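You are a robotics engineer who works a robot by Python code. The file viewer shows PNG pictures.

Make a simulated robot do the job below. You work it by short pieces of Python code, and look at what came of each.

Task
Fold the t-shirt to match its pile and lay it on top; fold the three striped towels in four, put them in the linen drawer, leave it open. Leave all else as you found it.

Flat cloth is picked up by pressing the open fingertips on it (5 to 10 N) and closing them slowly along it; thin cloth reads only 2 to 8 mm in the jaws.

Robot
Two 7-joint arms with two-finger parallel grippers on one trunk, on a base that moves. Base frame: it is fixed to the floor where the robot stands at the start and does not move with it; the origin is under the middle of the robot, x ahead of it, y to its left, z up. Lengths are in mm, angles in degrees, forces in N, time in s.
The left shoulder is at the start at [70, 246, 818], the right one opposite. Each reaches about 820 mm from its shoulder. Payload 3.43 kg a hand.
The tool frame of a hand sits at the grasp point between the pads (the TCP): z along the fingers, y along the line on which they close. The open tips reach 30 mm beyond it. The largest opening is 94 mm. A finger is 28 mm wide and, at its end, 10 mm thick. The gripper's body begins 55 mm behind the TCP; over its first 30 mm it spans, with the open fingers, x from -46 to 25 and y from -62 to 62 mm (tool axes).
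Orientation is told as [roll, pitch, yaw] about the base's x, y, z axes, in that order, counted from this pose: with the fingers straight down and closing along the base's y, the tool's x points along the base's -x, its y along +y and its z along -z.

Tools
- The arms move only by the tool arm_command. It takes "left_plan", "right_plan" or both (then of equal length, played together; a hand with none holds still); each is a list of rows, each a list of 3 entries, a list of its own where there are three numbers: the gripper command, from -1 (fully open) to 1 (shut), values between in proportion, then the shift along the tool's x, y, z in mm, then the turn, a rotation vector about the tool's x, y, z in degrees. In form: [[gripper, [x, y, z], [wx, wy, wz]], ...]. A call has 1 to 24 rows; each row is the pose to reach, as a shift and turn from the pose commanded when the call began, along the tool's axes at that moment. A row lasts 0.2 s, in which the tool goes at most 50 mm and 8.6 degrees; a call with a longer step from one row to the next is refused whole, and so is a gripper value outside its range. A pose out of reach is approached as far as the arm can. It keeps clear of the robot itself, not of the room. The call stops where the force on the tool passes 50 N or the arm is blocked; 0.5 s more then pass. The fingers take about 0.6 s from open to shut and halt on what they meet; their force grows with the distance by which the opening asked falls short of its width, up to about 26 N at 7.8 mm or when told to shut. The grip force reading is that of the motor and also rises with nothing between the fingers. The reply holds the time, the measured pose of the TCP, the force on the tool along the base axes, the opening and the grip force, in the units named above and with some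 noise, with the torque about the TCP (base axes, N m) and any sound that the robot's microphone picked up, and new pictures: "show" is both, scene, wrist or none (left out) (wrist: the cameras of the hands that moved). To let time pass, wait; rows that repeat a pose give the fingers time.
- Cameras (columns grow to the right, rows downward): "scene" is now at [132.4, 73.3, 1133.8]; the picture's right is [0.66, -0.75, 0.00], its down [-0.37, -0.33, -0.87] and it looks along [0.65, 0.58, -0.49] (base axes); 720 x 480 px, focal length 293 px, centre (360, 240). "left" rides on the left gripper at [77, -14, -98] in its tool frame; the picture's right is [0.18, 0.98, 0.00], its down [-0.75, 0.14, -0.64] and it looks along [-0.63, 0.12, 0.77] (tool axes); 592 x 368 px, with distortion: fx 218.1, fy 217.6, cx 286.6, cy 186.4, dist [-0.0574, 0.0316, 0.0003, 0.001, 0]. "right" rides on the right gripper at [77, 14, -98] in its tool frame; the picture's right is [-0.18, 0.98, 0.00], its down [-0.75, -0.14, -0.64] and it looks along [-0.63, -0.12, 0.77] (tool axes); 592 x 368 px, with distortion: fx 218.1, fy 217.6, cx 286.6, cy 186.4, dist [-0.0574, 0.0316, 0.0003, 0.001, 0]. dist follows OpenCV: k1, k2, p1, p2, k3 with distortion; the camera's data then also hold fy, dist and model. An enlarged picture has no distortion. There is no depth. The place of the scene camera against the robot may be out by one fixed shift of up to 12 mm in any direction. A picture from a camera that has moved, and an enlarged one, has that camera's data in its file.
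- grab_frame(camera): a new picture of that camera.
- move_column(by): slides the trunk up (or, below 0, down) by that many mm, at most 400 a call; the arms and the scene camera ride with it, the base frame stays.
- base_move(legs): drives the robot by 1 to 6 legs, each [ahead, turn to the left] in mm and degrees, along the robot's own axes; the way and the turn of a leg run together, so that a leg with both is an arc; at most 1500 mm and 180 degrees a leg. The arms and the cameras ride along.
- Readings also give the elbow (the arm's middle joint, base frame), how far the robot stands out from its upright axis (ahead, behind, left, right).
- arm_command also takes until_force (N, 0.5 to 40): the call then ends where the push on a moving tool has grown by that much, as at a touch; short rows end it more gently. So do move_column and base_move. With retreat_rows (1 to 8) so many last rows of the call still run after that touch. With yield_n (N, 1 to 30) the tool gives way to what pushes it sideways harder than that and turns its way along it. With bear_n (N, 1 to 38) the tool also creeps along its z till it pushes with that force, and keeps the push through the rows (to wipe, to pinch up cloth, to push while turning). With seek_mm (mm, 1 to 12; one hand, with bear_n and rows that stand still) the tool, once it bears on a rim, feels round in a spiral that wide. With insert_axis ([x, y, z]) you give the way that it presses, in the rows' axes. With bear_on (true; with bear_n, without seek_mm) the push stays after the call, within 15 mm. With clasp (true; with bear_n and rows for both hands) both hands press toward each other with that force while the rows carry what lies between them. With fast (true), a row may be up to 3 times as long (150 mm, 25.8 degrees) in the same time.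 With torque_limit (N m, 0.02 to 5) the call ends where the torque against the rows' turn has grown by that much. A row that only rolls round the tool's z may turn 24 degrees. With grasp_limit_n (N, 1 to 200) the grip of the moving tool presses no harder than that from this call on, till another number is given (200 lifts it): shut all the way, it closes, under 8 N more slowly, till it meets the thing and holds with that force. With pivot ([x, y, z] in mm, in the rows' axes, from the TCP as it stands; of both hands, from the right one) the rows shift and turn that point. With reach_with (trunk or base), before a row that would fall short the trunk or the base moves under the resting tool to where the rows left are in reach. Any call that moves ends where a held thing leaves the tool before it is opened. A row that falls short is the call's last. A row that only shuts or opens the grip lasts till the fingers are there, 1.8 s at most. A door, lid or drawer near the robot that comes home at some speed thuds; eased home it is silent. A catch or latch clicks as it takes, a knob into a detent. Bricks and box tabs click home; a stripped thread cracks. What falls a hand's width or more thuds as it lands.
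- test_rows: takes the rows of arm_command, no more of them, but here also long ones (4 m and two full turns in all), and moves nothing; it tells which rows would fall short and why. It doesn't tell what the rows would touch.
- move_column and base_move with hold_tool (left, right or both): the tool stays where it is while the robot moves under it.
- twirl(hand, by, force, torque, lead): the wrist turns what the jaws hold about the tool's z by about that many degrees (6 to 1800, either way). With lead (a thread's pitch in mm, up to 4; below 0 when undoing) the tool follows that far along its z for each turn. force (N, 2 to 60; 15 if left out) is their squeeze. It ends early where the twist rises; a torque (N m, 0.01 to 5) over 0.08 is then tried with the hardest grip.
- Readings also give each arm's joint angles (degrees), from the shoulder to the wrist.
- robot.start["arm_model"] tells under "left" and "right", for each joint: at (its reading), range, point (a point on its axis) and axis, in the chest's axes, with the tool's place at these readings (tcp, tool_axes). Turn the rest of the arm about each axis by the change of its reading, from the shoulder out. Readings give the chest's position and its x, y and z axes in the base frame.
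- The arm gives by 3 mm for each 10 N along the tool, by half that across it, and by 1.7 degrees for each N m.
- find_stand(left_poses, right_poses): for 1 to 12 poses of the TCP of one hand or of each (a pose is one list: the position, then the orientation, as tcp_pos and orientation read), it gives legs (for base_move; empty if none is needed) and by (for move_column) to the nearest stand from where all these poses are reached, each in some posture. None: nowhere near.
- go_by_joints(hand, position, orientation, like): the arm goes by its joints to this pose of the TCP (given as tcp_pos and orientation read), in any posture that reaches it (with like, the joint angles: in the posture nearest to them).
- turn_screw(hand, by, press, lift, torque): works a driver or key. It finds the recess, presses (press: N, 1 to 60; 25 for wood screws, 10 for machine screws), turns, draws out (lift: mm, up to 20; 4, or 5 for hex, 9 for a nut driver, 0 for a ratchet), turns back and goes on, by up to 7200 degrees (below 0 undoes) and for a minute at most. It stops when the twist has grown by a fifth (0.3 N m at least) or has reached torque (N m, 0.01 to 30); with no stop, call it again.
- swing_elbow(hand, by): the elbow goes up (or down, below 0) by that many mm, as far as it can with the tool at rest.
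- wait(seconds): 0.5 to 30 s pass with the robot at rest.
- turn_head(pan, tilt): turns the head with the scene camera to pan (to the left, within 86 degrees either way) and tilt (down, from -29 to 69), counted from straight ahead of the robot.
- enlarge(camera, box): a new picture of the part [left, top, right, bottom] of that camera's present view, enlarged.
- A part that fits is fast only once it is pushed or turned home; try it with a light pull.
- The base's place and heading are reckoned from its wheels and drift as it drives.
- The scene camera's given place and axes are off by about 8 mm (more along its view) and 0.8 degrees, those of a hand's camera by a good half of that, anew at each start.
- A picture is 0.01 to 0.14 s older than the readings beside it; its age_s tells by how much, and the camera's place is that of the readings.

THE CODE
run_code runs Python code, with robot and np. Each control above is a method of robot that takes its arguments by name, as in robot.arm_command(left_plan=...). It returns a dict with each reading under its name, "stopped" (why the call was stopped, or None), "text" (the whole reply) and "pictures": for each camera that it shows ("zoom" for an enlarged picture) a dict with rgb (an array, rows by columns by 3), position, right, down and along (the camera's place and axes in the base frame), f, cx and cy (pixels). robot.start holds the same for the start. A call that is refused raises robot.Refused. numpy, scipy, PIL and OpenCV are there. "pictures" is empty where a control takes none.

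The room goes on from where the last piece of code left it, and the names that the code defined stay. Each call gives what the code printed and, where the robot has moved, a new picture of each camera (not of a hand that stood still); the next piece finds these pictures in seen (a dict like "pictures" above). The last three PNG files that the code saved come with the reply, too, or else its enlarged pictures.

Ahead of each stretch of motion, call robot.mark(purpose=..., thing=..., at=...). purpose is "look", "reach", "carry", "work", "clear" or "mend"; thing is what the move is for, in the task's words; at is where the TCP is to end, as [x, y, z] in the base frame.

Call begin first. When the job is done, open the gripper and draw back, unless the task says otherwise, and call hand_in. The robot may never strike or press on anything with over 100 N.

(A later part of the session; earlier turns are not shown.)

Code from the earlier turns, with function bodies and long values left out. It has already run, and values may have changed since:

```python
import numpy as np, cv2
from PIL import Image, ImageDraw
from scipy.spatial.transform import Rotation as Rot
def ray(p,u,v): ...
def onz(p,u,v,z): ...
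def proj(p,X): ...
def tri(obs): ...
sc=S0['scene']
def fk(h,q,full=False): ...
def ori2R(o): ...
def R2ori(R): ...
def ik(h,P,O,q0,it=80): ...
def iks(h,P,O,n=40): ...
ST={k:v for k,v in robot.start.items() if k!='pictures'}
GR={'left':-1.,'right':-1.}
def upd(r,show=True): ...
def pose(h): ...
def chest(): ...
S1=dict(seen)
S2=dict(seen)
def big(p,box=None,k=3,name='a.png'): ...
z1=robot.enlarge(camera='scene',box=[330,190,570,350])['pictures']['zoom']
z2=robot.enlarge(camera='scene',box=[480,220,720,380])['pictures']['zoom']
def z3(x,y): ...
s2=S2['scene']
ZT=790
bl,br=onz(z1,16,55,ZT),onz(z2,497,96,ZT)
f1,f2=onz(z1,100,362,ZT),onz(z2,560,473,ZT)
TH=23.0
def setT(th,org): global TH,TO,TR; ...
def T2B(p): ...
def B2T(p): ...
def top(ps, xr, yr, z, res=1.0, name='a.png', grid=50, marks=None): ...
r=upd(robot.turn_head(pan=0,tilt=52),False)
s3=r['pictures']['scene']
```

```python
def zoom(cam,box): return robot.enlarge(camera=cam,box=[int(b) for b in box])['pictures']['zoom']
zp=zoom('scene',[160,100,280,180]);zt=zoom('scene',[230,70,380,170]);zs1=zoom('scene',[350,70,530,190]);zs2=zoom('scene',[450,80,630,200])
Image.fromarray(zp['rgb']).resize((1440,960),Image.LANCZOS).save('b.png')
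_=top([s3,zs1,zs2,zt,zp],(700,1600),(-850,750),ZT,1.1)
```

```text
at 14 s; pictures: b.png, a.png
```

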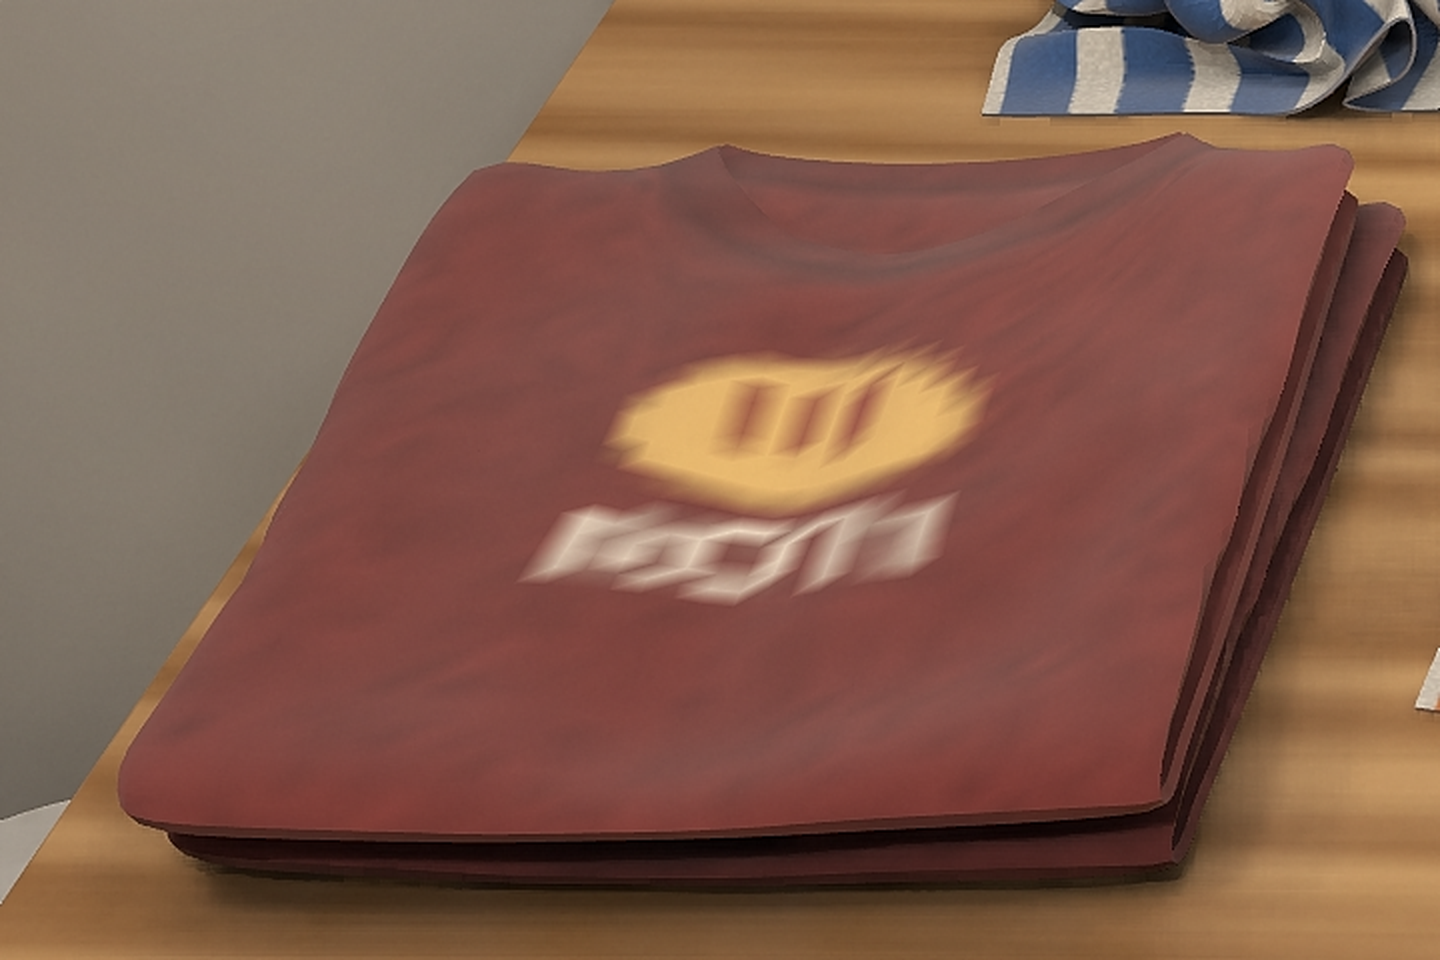

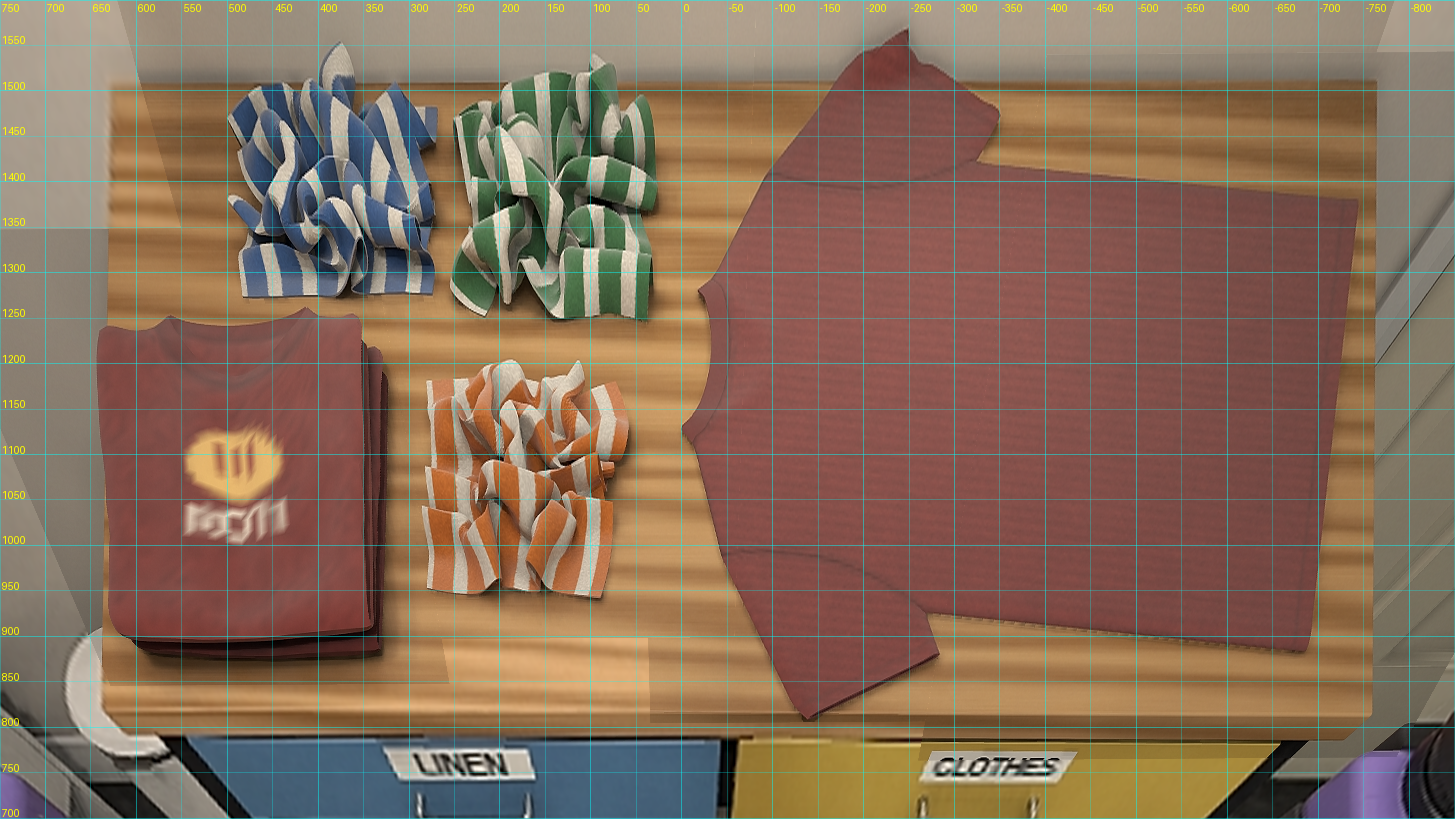

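```python
S3=dict(seen)
print('shelf corner',[B2T(tri([(sc,289,43),(s2,299,134)])[0])], tri([(sc,289,43),(s2,299,134)])[1])
print('shelf under back',B2T(tri([(sc,327,55),(s2,330,143)])[0]))
print('rack foot',B2T(onz(S2['right'],116,152,0)),B2T(onz(S3['right'],116,190,0)),B2T(onz(S3['right'],134,230,0)),B2T(onz(S1['right'],83,153,0)))
print('legs',B2T(onz(s3,244,296,0)),B2T(onz(s3,504,298,0)))
print('low shelf',B2T(tri([(s3,254,231),(s2,322,337)])[0]),B2T(tri([(s3,494,233),(s2,600,418)])[0]))
for z in(100,200,300): print('base front',B2T(onz(s3,333,432,z)),B2T(onz(s3,393,432,z)),B2T(onz(s3,290,479,z)))
print(s3['position'],B2T(s3['position']))
print('pile', [B2T(onz(zp,u/2,v/2,830)) for u,v in[(120,800),(1165,795),(1350,148),(475,168),(725,146),(1185,133)]])
print('pile base', [B2T(onz(zp,u/2,v/2,792)) for u,v in[(200,870),(1185,875),(1408,270)]])
print('pile top', B2T(tri([(zp,1350/2,148/2),(z1,115,144)])[0]))
zd=zoom('scene',[160,170,400,240])
for n,(u,v) in dict(hl=(258,216),hr=(302,216)).items(): print(n)
```

```text
shelf corner [array([1222. ,  641.6, 1226.4])] [1.9, 1.9]
shelf under back [1265.   524.3 1191.5]
rack foot [  147.3 -1675.8     0. ] [ 1063.7 -1694.5     0. ] [ 1479.4 -1845.1     0. ] [  144.4 -1667.3     0. ]
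legs [852.8 615.4   0. ] [ 850.8 -747.1    0. ]
low shelf [1312.8  671.9  -17.1] [1072.8 -659.4  264.2]
base front [248.  101.8 100. ] [ 249.6 -120.6  100. ] [112.  240.3 100. ]
base front [239.6  94.  200. ] [ 241.1 -111.2  200. ] [114.1 221.8 200. ]
base front [231.2  86.2 300. ] [ 232.5 -101.8  300. ] [116.2 203.3 300. ]
[ 127.9   54.6 1394.1] [ 139.1    1.  1394.1]
pile [array([859.7, 583.4, 830. ]), array([863.6, 319.3, 830. ]), array([1179.7,  332.7,  830. ]), array([1166.,  599.,  830.]), array([1179.5,  526.2,  830. ]), array([1188.3,  385.7,  830. ])]
pile base [array([879.2, 589.5, 792. ]), array([879. , 327.9, 792. ]), array([1175.5,  322.5,  792. ])]
pile top [1252.5  355.5  790.7]
hl
hr
at 14 s; pictures: 018_zoom.png
```

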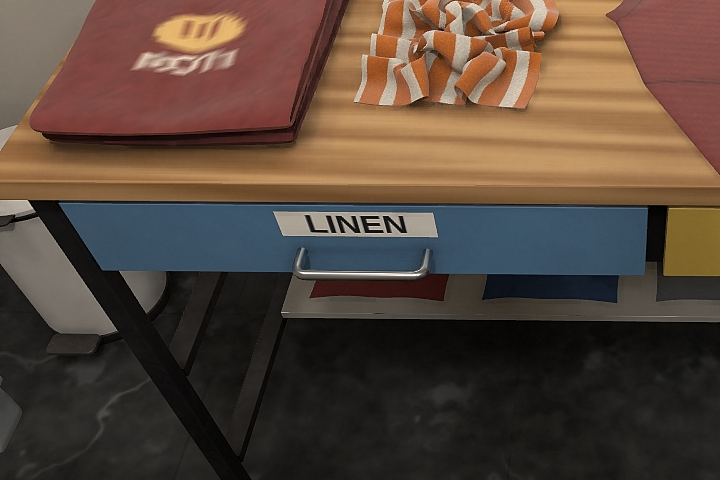

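```python
from scipy.optimize import least_squares
def baseT():
    x,y,h=ST['robot x, y, heading'];p=B2T([x,y,0]);return np.array([p[0],p[1],h-TH])
def simlegs(b,legs):
    x,y,h=b
    for s,t in legs:
        ch=s*np.sinc(np.radians(t)/2/np.pi);a=np.radians(h+t/2)
        x+=ch*np.cos(a);y+=ch*np.sin(a);h+=t
    return np.array([x,y,h])
def scurve(goal,s=150,t0=None):
    b=baseT()
    f=lambda v:simlegs(b,[[s,v[0]],[v[1],0],[s,goal[2]-b[2]-v[0]]])[:2]-goal[:2]
    d=np.array(goal[:2])-b[:2]
    v=least_squares(f,[np.degrees(np.arctan2(d[1],d[0]))-b[2] if t0 is None else t0,np.linalg.norm(d)]).x
    return [[s,float(v[0])],[float(v[1]),0],[s,float(goal[2]-b[2]-v[0])]]
legs=scurve(np.array([400,-430,0]));print(legs)
robot.mark(purpose='reach',thing='t-shirt',at=list(T2B([800,-50,1008])))
r=upd(robot.base_move(legs=legs));print(baseT())
s4=r['pictures']['scene']
_=top([s4],(700,1600),(-850,750),ZT,1.1)
```

```text
[[150, -61.70003869383659], [321.8464652874432, 0], [150, 61.30003869383658]]
t=22.4 stop=None
 l p[ 753.7  276.3 1008.5] o[ 0.1 -0.1 23.8] F[-0.1 -0.6  0.2] w=93.9 gf=0.0
 r p[1061.5 -418.8 1007.9] o[-0.1  0.  23.8] F[ 0.   0.3 -0.1] w=93.9 gf=0.0
[ 415.2 -425.3    1.4]
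at 22 s; pictures: scene, right, left, a.png
```

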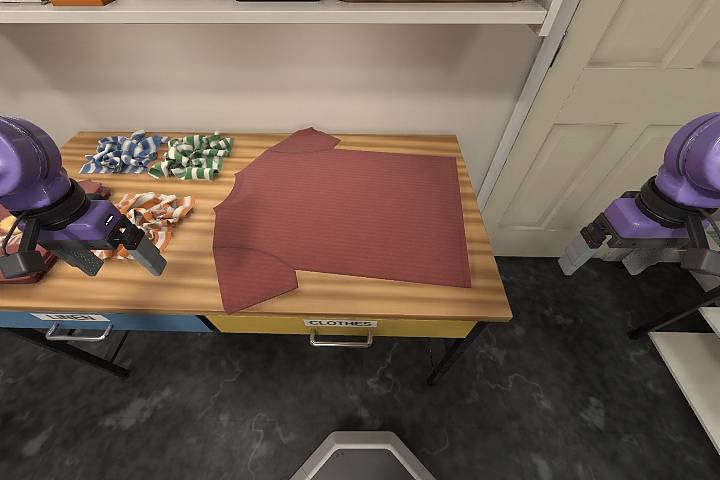

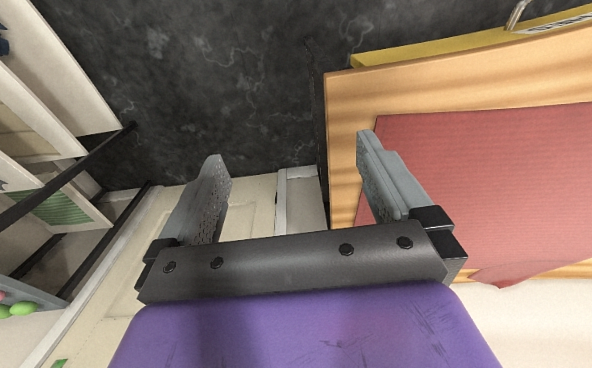

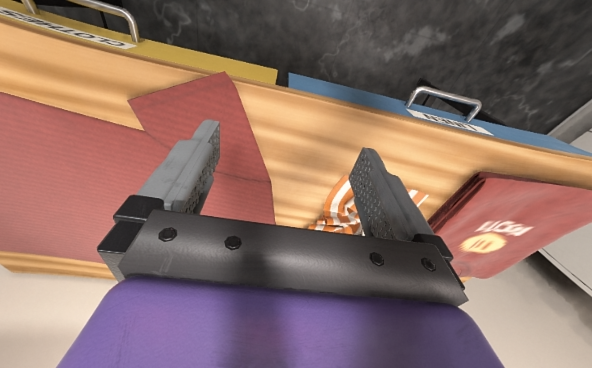

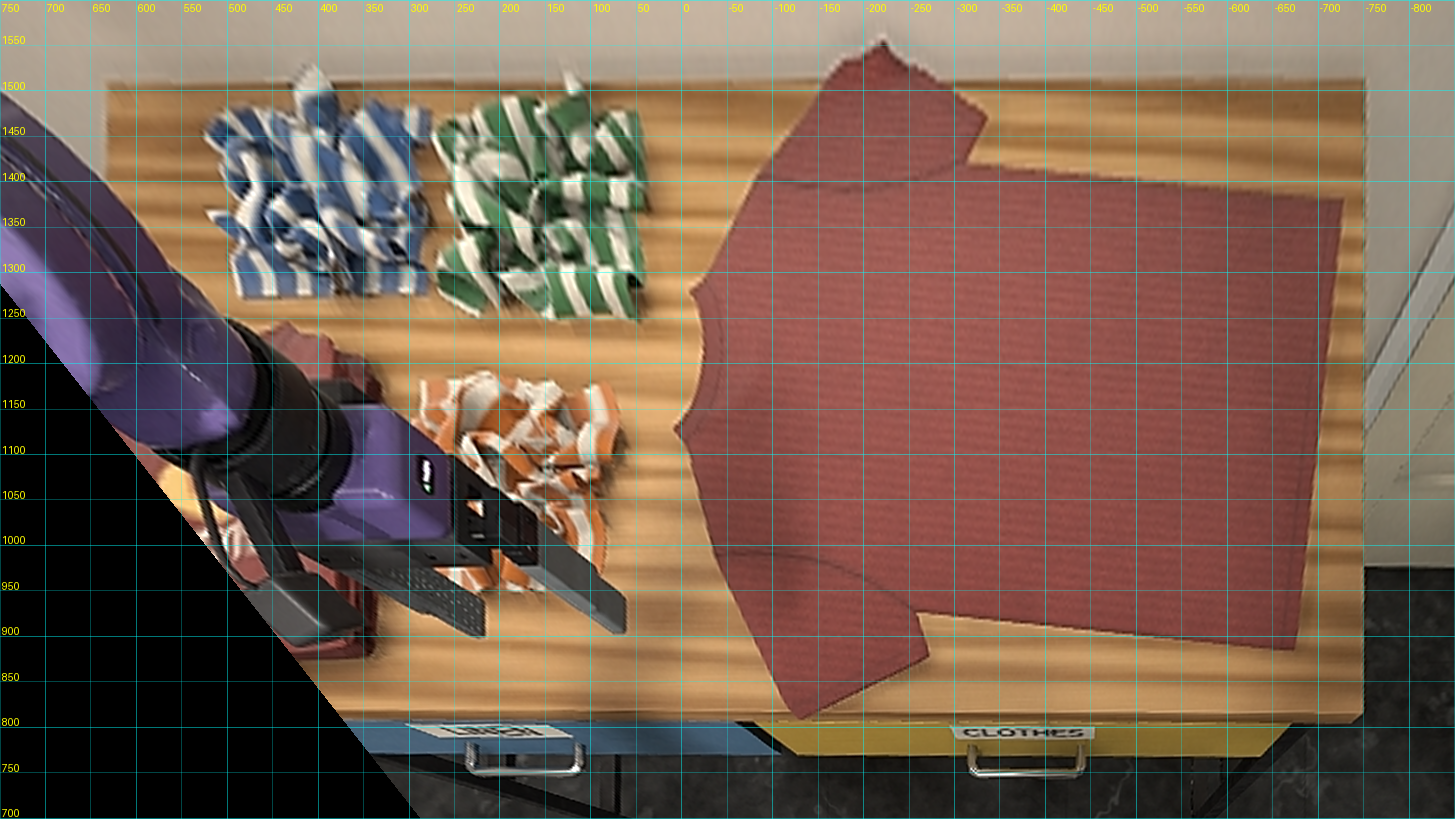

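```python
S4=dict(seen)
za=zoom('scene',[195,190,375,320]);zb=zoom('scene',[370,200,550,330])
zl=zoom('left',[100,50,300,190]);zr=zoom('right',[300,50,500,190])
def stack(ims,name,ax=1): Image.fromarray(np.concatenate(ims,ax)).save(name)
def topi(*a,**k):
    top(*a,name='_t.png',**k);im=np.array(Image.open('_t.png'));import os;os.remove('_t.png');return im
stack([topi([za],(780,1050),(-320,-20),ZT+3,0.45),topi([zl],(780,1050),(-320,-20),ZT+3,0.45)],'a.png')
stack([topi([zb],(780,1050),(-780,-480),ZT+3,0.45),topi([zr],(780,1050),(-780,-480),ZT+3,0.45)],'b.png')
```

```text
at 22 s; pictures: a.png, b.png
```

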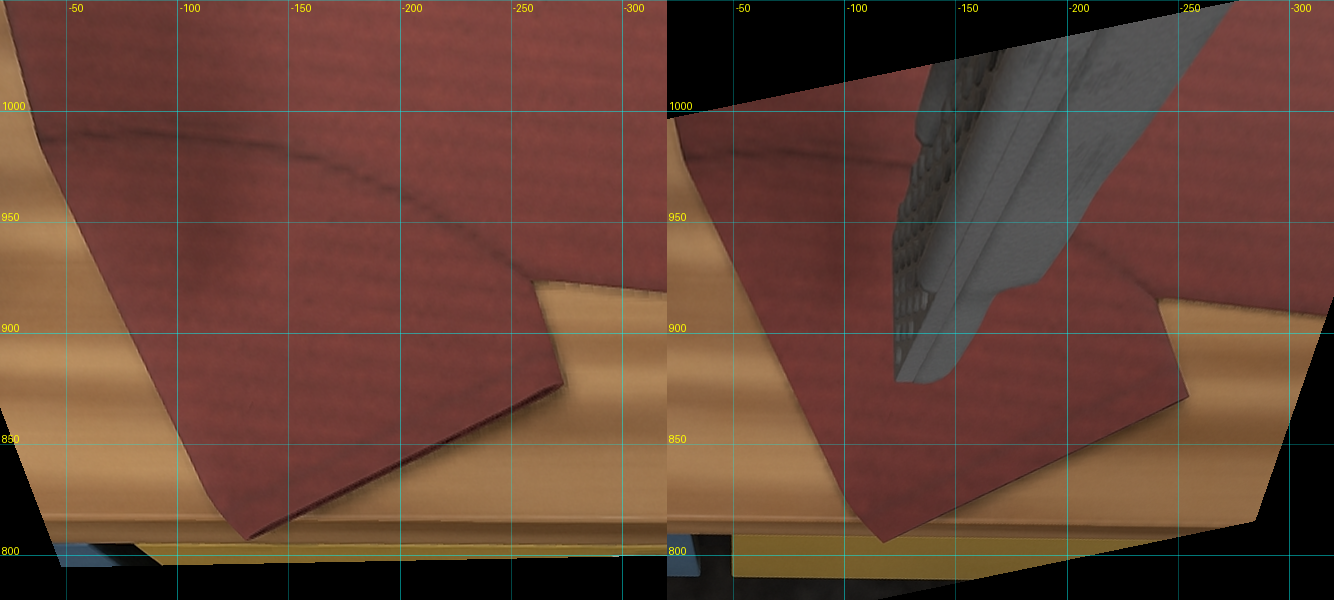

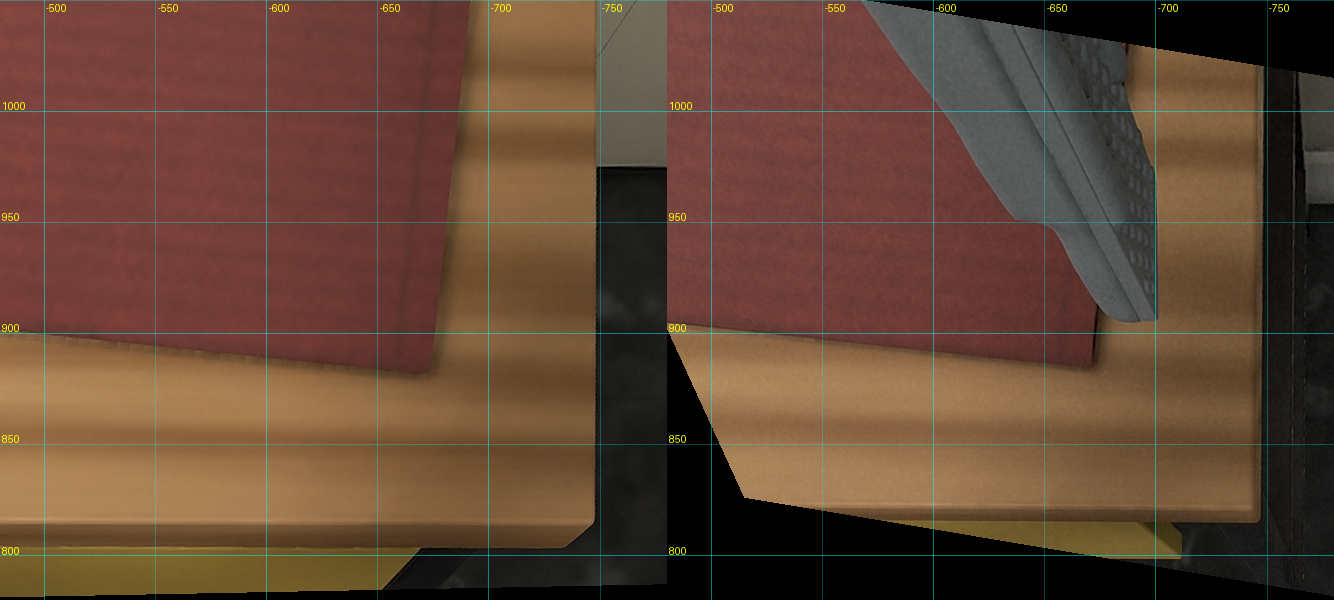

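```python
from scipy.interpolate import PchipInterpolator
from scipy.spatial.transform import Slerp
def gw(w): return float(np.clip(1-2*w/94.,-1,1))
def RT(yaw=0,tilt=0,tdir=None):
    # tool rotation in the table frame: yaw about z, then fingers tilted by tilt toward heading tdir (default: yaw)
    if tdir is None: tdir=yaw
    a=np.radians(tdir)
    return Rot.from_rotvec(np.radians(tilt)*np.array([np.sin(a),-np.cos(a),0])).as_matrix()@ori2R([0,0,yaw])
def poseT(h):
    p,R=pose(h);return B2T(p),TR.T@R
def tipT(h):
    p,R=poseT(h);return p+30*R[:,2]
def mkpath(wps,step=40,astep=7.5,n=None):
    # wps: {hand:[(tip xyz in T, R in T, grip)...]} equal counts; returns {hand:[(tcp,R,g)]}
    hs=list(wps);W={}
    for h in hs:
        p,R=poseT(h);W[h]=[(p+30*R[:,2],R,GR[h])]
        for w in wps[h]:
            W[h].append((np.array(w[0],float),W[h][-1][1] if len(w)<2 or w[1] is None else w[1],W[h][-1][2] if len(w)<3 or w[2] is None else w[2]))
    m=len(W[hs[0]]);t=[0]
    for i in range(1,m):
        t.append(t[-1]+max(1e-2,max(max(np.linalg.norm(W[h][i][0]-W[h][i-1][0])/step,np.degrees(Rot.from_matrix(W[h][i][1]@W[h][i-1][1].T).magnitude())/astep) for h in hs)))
    t=np.array(t);N=n or max(1,int(np.ceil(t[-1])))
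    while True:
        ts=np.linspace(0,t[-1],N+1);out={};ok=True
        for h in hs:
            P=PchipInterpolator(t,np.array([w[0] for w in W[h]]))(ts)
            Rs=Slerp(t,Rot.from_matrix(np.array([w[1] for w in W[h]])))(ts)
            g=np.interp(ts,t,[w[2] for w in W[h]]);M=Rs.as_matrix();P=P-30*M[:,:,2]
            if np.linalg.norm(np.diff(P,axis=0),axis=1).max()>48.5 or np.degrees((Rs[1:]*Rs[:-1].inv()).magnitude()).max()>8.3: ok=False
            out[h]=[(P[i],M[i],float(np.clip(g[i],-1,1))) for i in range(1,N+1)]
        if ok: return out
        N+=1
def torows(h,path):
    p,R=poseT(h)
    return [[g,[float(x) for x in R.T@(P-p)],[float(x) for x in np.degrees(Rot.from_matrix(R.T@M).as_rotvec())]] for P,M,g in path]
def test(path):
    N=len(next(iter(path.values())));idx=np.unique(np.round(np.linspace(0,N-1,min(N,24))).astype(int))
    r=robot.test_rows(**{h+'_plan':torows(h,[path[h][i] for i in idx]) for h in path});print(N,'rows:',r['text'][:900])
def play(path,show=True,**kw):
    N=len(next(iter(path.values())));k=int(np.ceil(N/24));cuts=np.linspace(0,N,k+1).round().astype(int)
    for a,b in zip(cuts[:-1],cuts[1:]):
        r=robot.arm_command(**{h+'_plan':torows(h,path[h][a:b]) for h in path},**kw);upd(r,False)
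        for h in path: GR[h]=path[h][b-1][2]
        if r.get('stopped'): break
    if show: stat(r)
    return r
def stat(r=None):
    print('t=%.1f'%ST['clock'],'stop:',r.get('stopped') if r else None,'base',baseT(),'chest z %.0f'%ST['chest position'][2])
    for h in('left','right'):
        print(' ',h[0],'tip',tipT(h),'ori',R2ori(poseT(h)[1]),'F',TR.T@np.array(ST[h+'_force']),'w',ST[h+'_width'],'gf',ST[h+'_finger_force'],'q',np.array(ST[h+'_joint angles']).round().astype(int),'el',B2T(ST[h+'_elbow']).round())
    if r:
        ex=[l for l in r['text'].split('\n') if not l.startswith(('clock','left_','right_','trunk travel','robot x','stands out','chest ','head pan'))]
        if ex: print('  ',ex)
def go(step=40,astep=7.5,n=None,show=True,kw={},**wps): return play(mkpath(wps,step,astep,n),show,**kw)
def mark(purpose,thing,tip): robot.mark(purpose=purpose,thing=thing,at=[float(x) for x in T2B(np.array(tip,float)+[0,0,30])])
pa=mkpath(dict(left=[([869,-168,845],RT(-64),gw(46))],right=[([922,-651,845],RT(84),gw(46))]))
test(pa)
```

```text
12 rows: every row is in reach
at 22 s; pictures: scene
```

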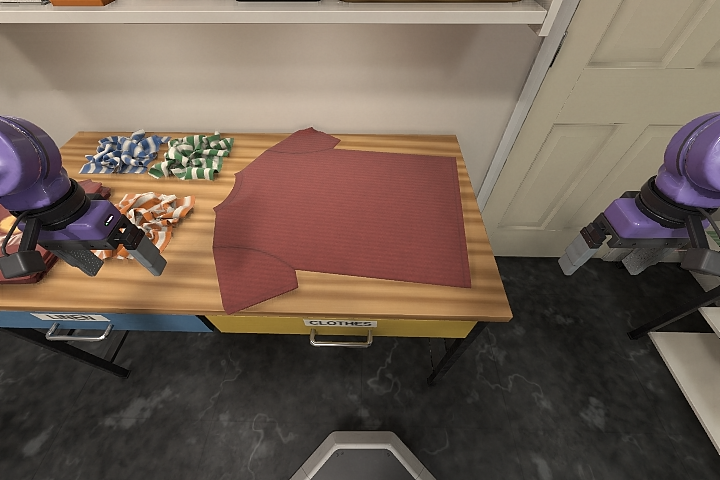

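```python
mark('reach','t-shirt: near sleeve and hem corner',[869,-168,830])
r=go(left=[([869,-168,830],RT(-64),gw(46))],right=[([922,-651,830],RT(84),gw(46))])
```

```text
t=25.6 stop: None base [ 415.1 -425.2    1.4] chest z 1116
  l tip [ 869.2 -168.6  830.2] ori [ -0.1   0.1 -63.9] F [-0.2 -0.6  0.2] w 45.9 gf 0.1 q [ 96  60  72 112 -64 -93  14] el [ 638.   64. 1124.]
  r tip [ 921.6 -651.   829.5] ori [-0.2 -0.1 84.1] F [-0.1 -0.2  0.2] w 45.9 gf 0.0 q [ 90  54  80 102 -64 -95  -6] el [ 684. -881. 1110.]
   ["left joints allow a turn about the tool's z of: [190.0, -160.0]", "right joints allow a turn about the tool's z of: [260.0, -170.0]"]
at 26 s; pictures: scene, right, left
```

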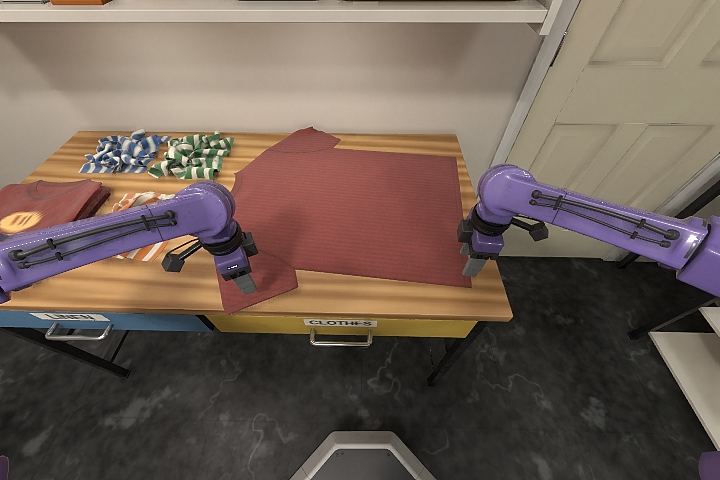

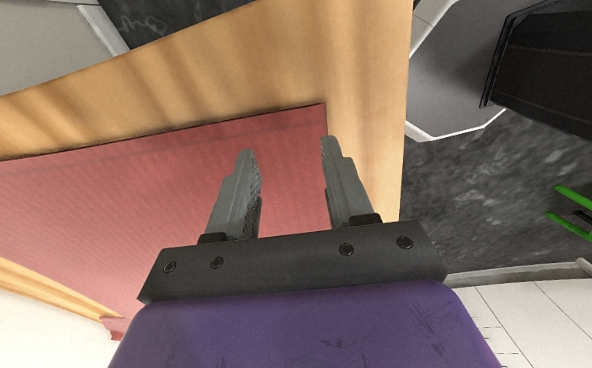

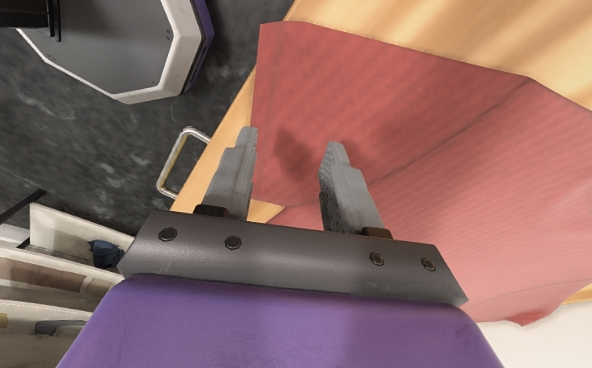

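```python
S5=dict(seen)
def onT(p,u,v,z): return B2T(onz(p,u,v,z))
def tp(o):
    X,e=tri(o);return B2T(X),e
def px(p,X): return proj(p,T2B(X))[0]
print('hem corner',tp([(S5['right'],325,103),(zr,*px(zr,[885,-671,793]))]),tp([(S5['right'],325,103),(zb,*px(zb,[882,-674,793]))]))
print('sleeve tip',tp([(S5['left'],260,25),(zl,*px(zl,[806,-117,793]))]),tp([(S5['left'],260,25),(za,*px(za,[807,-131,793]))]))
print('seam',tp([(S5['left'],531,77),(zl,*px(zl,[978,-28,793]))]),tp([(S5['left'],531,77),(za,*px(za,[985,-38,793]))]))
print('armpit',tp([(S5['left'],284,207),(zl,*px(zl,[916,-241,793]))]),tp([(S5['left'],284,207),(za,*px(za,[923,-260,793]))]))
def pads(h,w=None):
    p,R=poseT(h);t=p+30*R[:,2];w=ST[h+'_width'] if w is None else w
    return [t+R[:,1]*s*(w/2+d)+R[:,0]*e for s in(1,-1) for d in(0,10) for e in(-10,10)]
stack([topi([S5['left']],(780,1050),(-320,-20),ZT,0.45,marks=pads('left')),topi([S5['right']],(780,1050),(-780,-480),ZT,0.45,marks=pads('right'))],'a.png')
zc=zoom('right',[400,0,592,130])
zc2=zoom('left',[0,0,192,130])
```

```text
hem corner (array([ 887.7, -666. ,  788.7]), [3.3, 3.3]) (array([ 884.2, -669.3,  797.3]), [5.3, 5.3])
sleeve tip (array([ 813. , -123.2,  765.3]), [0.4, 0.4]) (array([ 813.8, -122.7,  776.4]), [0.4, 0.4])
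seam (array([990.8, -27.8, 780.9]), [2.5, 2.5]) (array([998. , -26.4, 775.9]), [0.7, 0.7])
armpit (array([ 925.4, -249.1,  780.7]), [1.7, 1.7]) (array([ 932.4, -255.3,  775. ]), [1.5, 1.5])
at 26 s; pictures: a.png
```

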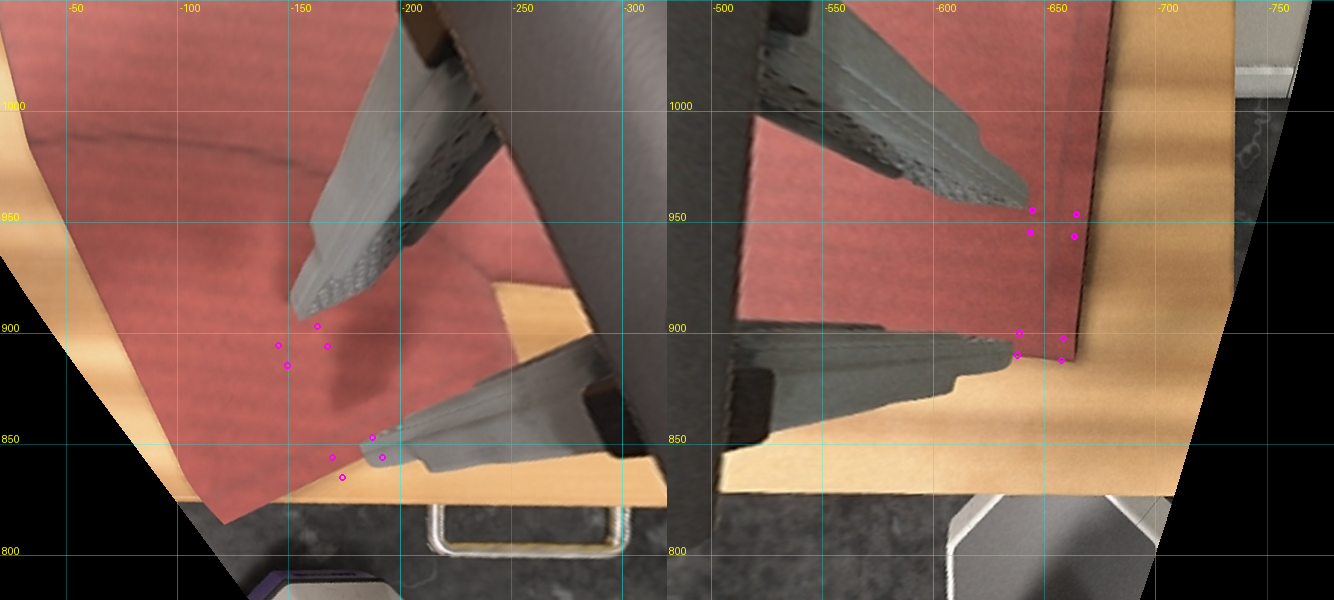

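```python
r=go(left=[([880,-163,798],)],right=[([926,-645,798],)],step=20,show=False)
def still(hs,gs,**kw):
    r=robot.arm_command(**{h+'_plan':[[float(g),[0,0,0],[0,0,0]] for g in gs] for h in hs},**kw);upd(r,False)
    for h in hs: GR[h]=float(gs[-1])
    return r
r=still(['left','right'],[gw(46)]*3,bear_n=7);stat(r)
```

```text
t=27.8 stop: None base [ 415.2 -425.3    1.4] chest z 1116
  l tip [ 879.8 -163.   790.2] ori [ -0.1   0.1 -63.9] F [ 0.2 -0.8  0.2] w 45.9 gf 0.0 q [ 92  58  70 107 -69 -86  10] el [ 648.   56. 1112.]
  r tip [ 926.5 -645.4  790.8] ori [-0.1  0.  84.1] F [0.1 0.4 0.2] w 45.9 gf 0.0 q [ 86  51  78  98 -68 -90  -8] el [ 693. -872. 1097.]
   ["left joints allow a turn about the tool's z of: [180.0, -260.0]", "right joints allow a turn about the tool's z of: [260.0, -170.0]"]
at 28 s; pictures: scene, right, left
```

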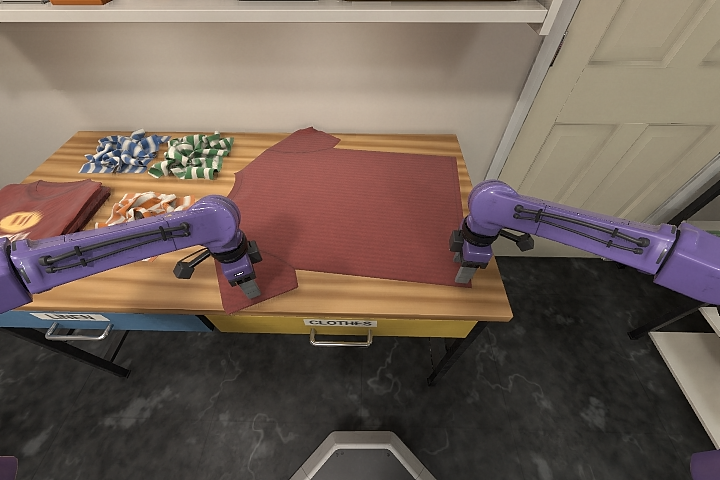

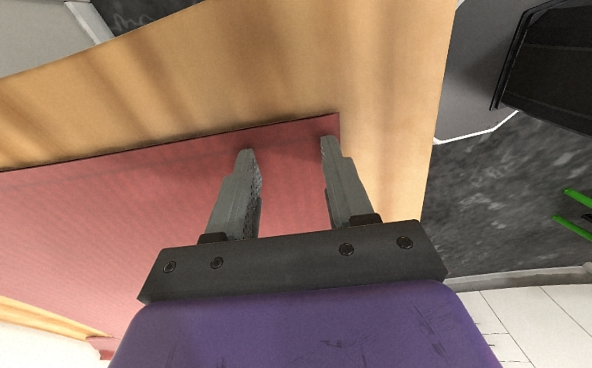

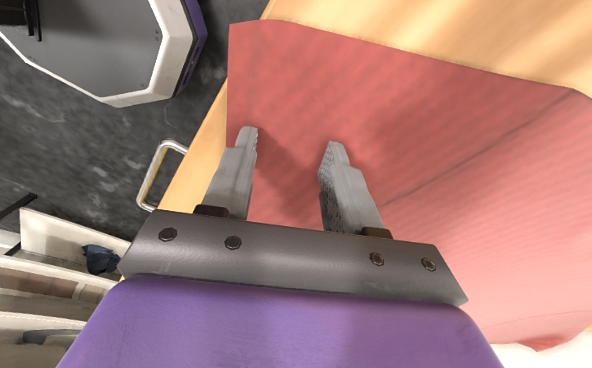

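```python
mark('work','t-shirt: pinch near sleeve and hem corner',[880,-163,780])
r=still(['left','right'],[gw(46)]*6,bear_n=7);stat(r)
if min(ST['left_force'][2],ST['right_force'][2])>4:
    Sb=robot.grab_frame(camera='scene')['pictures']['scene'];Sbl=robot.grab_frame(camera='left')['pictures']['left'];Sbr=robot.grab_frame(camera='right')['pictures']['right']
    r=still(['left','right'],list(np.linspace(gw(40),1,8))+[1],bear_n=7);stat(r)
```

```text
t=29.3 stop: None base [ 415.2 -425.2    1.4] chest z 1116
  l tip [ 880.3 -163.1  782.3] ori [  0.1   0.  -63.9] F [-0.2  0.4  7.5] w 45.9 gf 0.0 q [ 91  57  70 106 -70 -85  10] el [ 650.   56. 1110.]
  r tip [ 926.2 -645.5  782.6] ori [-0.3  0.  84. ] F [ 1.7 -0.2  7. ] w 45.9 gf 0.0 q [ 86  50  77  98 -69 -88  -8] el [ 695. -871. 1094.]
   ["left joints allow a turn about the tool's z of: [180.0, -260.0]", "right joints allow a turn about the tool's z of: [270.0, -160.0]"]
t=37.7 stop: None base [ 415.2 -425.3    1.4] chest z 1116
  l tip [ 879.6 -163.   782.4] ori [  0.1  -0.2 -63.9] F [-0.5 -0.6  6.9] w 6.8 gf 4.9 q [ 92  58  70 107 -70 -85   9] el [ 649.   56. 1110.]
  r tip [ 926.4 -645.1  782.8] ori [-0.3  0.  83.9] F [ 0.1 -0.6  6.1] w 4.3 gf 26.0 q [ 86  50  76  98 -69 -88  -8] el [ 695. -870. 1096.]
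   ["left joints allow a turn about the tool's z of: [180.0, -260.0]", "right joints allow a turn about the tool's z of: [270.0, -160.0]"]
at 38 s; pictures: scene, right, left
```

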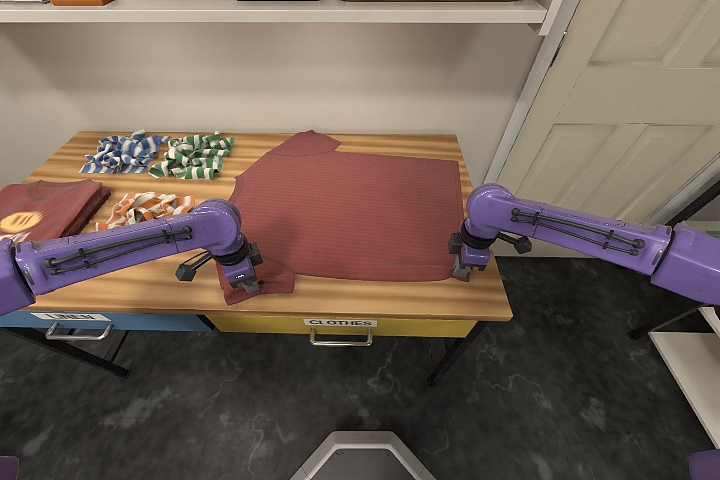

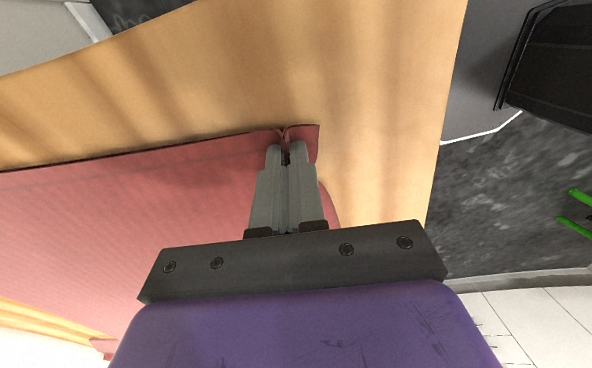

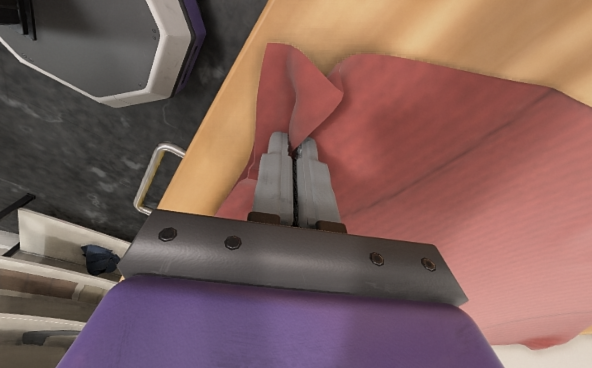

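```python
ZT=781
r=robot.enlarge(camera='left',box=[200,20,400,170]);print(r['text'][:600])
r=robot.enlarge(camera='right',box=[200,80,380,200])
r=robot.test_rows(left_plan=[[1,[0,0,-10],[0,0,0]]]);print(r.keys())
```

```text
2.41 times; it has an f, cx and cy of its own
dict_keys(['stopped', 'text', 'every row is in reach', 'pictures'])
at 38 s; pictures: scene, 040_zoom.png, 041_zoom.png
```

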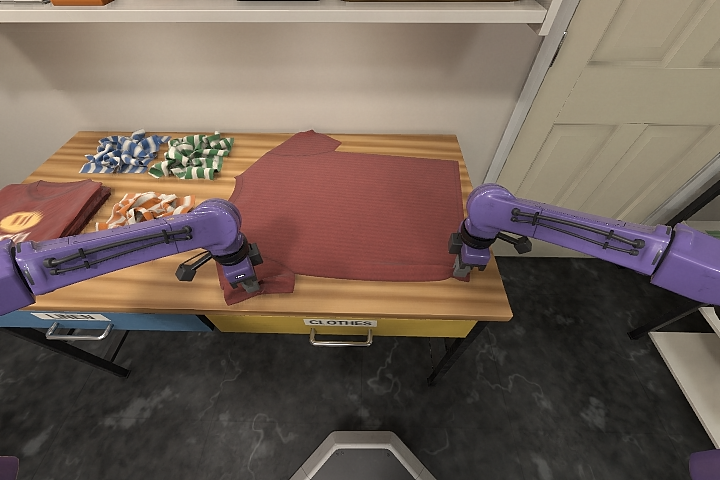

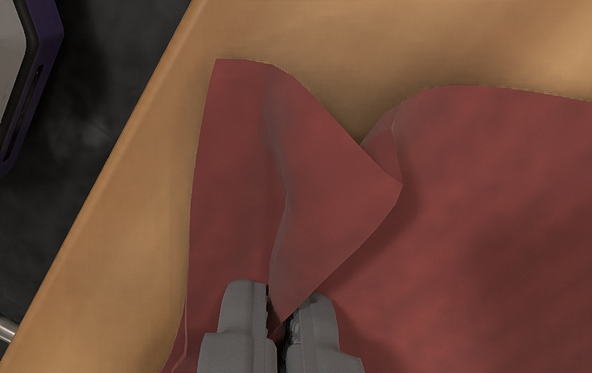

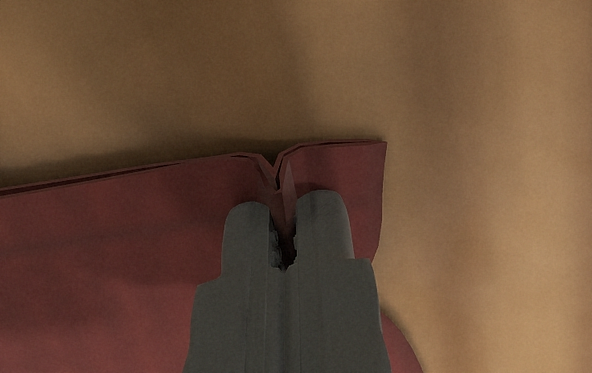

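```python
zc=783
H={'hem':onT(S5['right'],325,103,zc),'hem2':onT(Sbr,339,113,zc),'seam':onT(S5['left'],531,77,zc),'seam2':onT(Sbl,575,88,zc),'armpit':onT(S5['left'],284,207,zc),'tip':onT(S5['left'],260,25,778)}
print(H)
print('hem sc',onT(zb,*px(zb,[882,-674,793]),zc),'r far',onT(zr,*px(zr,[885,-671,793]),zc))
print('seam sc',onT(za,*px(za,[985,-38,793]),zc),'l far',onT(zl,*px(zl,[978,-28,793]),zc))
print('armpit sc',onT(za,*px(za,[923,-260,793]),zc),'l far',onT(zl,*px(zl,[916,-241,793]),zc))
print('tip sc',onT(za,*px(za,[807,-131,793]),778),'l far',onT(zl,*px(zl,[806,-117,793]),778))
print('corner sc',onT(zb,*px(zb,[815,-747,793]),781),'r far',onT(zr,*px(zr,[815,-747,793]),781))
print(B2T(za['position']))
zz=zoom('scene',[200,110,500,310])
_=top([zz],(750,1560),(-800,60),783,0.8)
```

```text
{'hem': array([ 887.3, -660.4,  783. ]), 'hem2': array([ 887.9, -664.2,  783. ]), 'seam': array([992. , -28.9, 783. ]), 'seam2': array([981.8, -33.7, 783. ]), 'armpit': array([ 926. , -248.1,  783. ]), 'tip': array([ 813.5, -122.3,  778. ])}
hem sc [ 887.6 -678.2  783. ] r far [ 889.6 -667.4  783. ]
seam sc [992.2 -31.6 783. ] l far [986.1 -27.2 783. ]
armpit sc [ 929.2 -257.3  783. ] l far [ 922.1 -247.   783. ]
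tip sc [ 813.4 -123.7  778. ] l far [ 809.9 -120.1  778. ]
corner sc [ 820.3 -753.5  781. ] r far [ 817.9 -745.6  781. ]
[ 549.  -421.9 1394.1]
at 38 s; pictures: a.png
```

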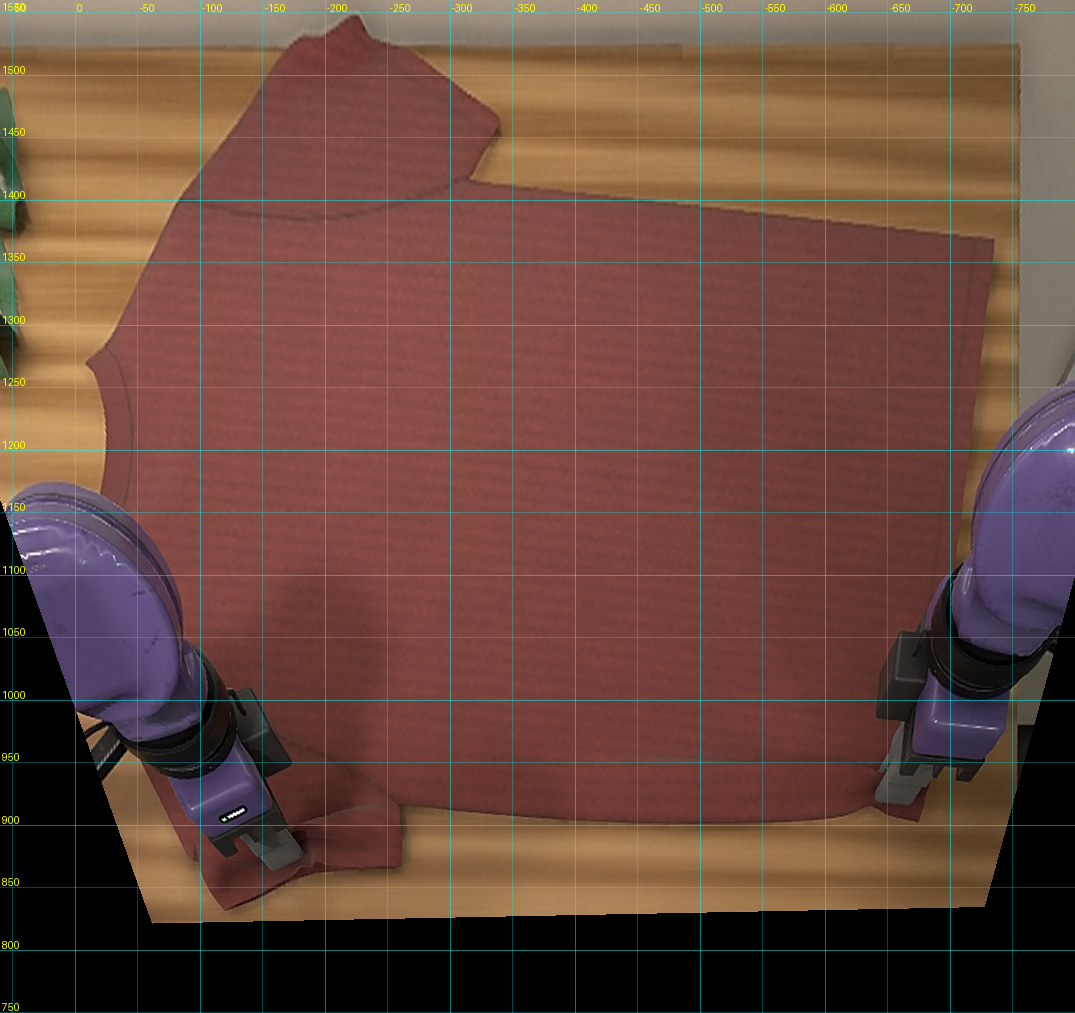

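```python
SCO=np.array([4,10,-10.])
def cal(p):
    q=dict(p);q['position']=np.array(p['position'],float)+chest()[1]@SCO;return q
def szoom(box): return cal(zoom('scene',box))
def sview(xr,yr,z=None,res=0.8,name='a.png',marks=None,tiles=(2,2),grid=50):
    z=ZT+3 if z is None else z
    s=cal(robot.grab_frame(camera='scene')['pictures']['scene']);ps=[s]
    xs=np.linspace(*xr,tiles[0]+1);ys=np.linspace(*yr,tiles[1]+1)
    for i in range(tiles[0]):
        for j in range(tiles[1]):
            uv=proj(s,[T2B([x,y,z]) for x in xs[i:i+2] for y in ys[j:j+2]])
            b=np.r_[uv.min(0)-4,uv.max(0)+4];b=np.clip(b,0,[720,480,720,480])
            if b[2]-b[0]>20 and b[3]-b[1]>20: ps.append(szoom(b))
    top(ps,xr,yr,z,res,name,grid,marks);return ps
pa=mkpath(dict(left=[([860,-165,800],RT(-63)),([716,-180,825],RT(-58))],right=[([912,-648,795],RT(85)),([806,-667,803],RT(90))]),step=18)
test(pa)
mark('work','t-shirt: draw it within reach',[716,-180,825])
r=play(pa)
ps=sview((700,1540),(-800,100))
```

```text
10 rows: every row is in reach
t=40.5 stop: None base [ 415.2 -425.2    1.4] chest z 1117
  l tip [ 716.4 -179.9  821.9] ori [ -0.5   0.2 -58.3] F [ 0.2 -0.3  0.2] w 4.0 gf 26.2 q [ 99  79  63 144 -75 -94  34] el [ 554.  103. 1117.]
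  r tip [ 805.7 -667.7  800. ] ori [ 0.5 -0.1 90.1] F [0.2 0.5 0. ] w 4.3 gf 25.8 q [ 89  70  73 126 -74 -91  -4] el [ 615. -929. 1106.]
   ["left joints allow a turn about the tool's z of: [200.0, -130.0]", "right joints allow a turn about the tool's z of: [180.0, -170.0]"]
at 41 s; pictures: scene, right, left, a.png
```

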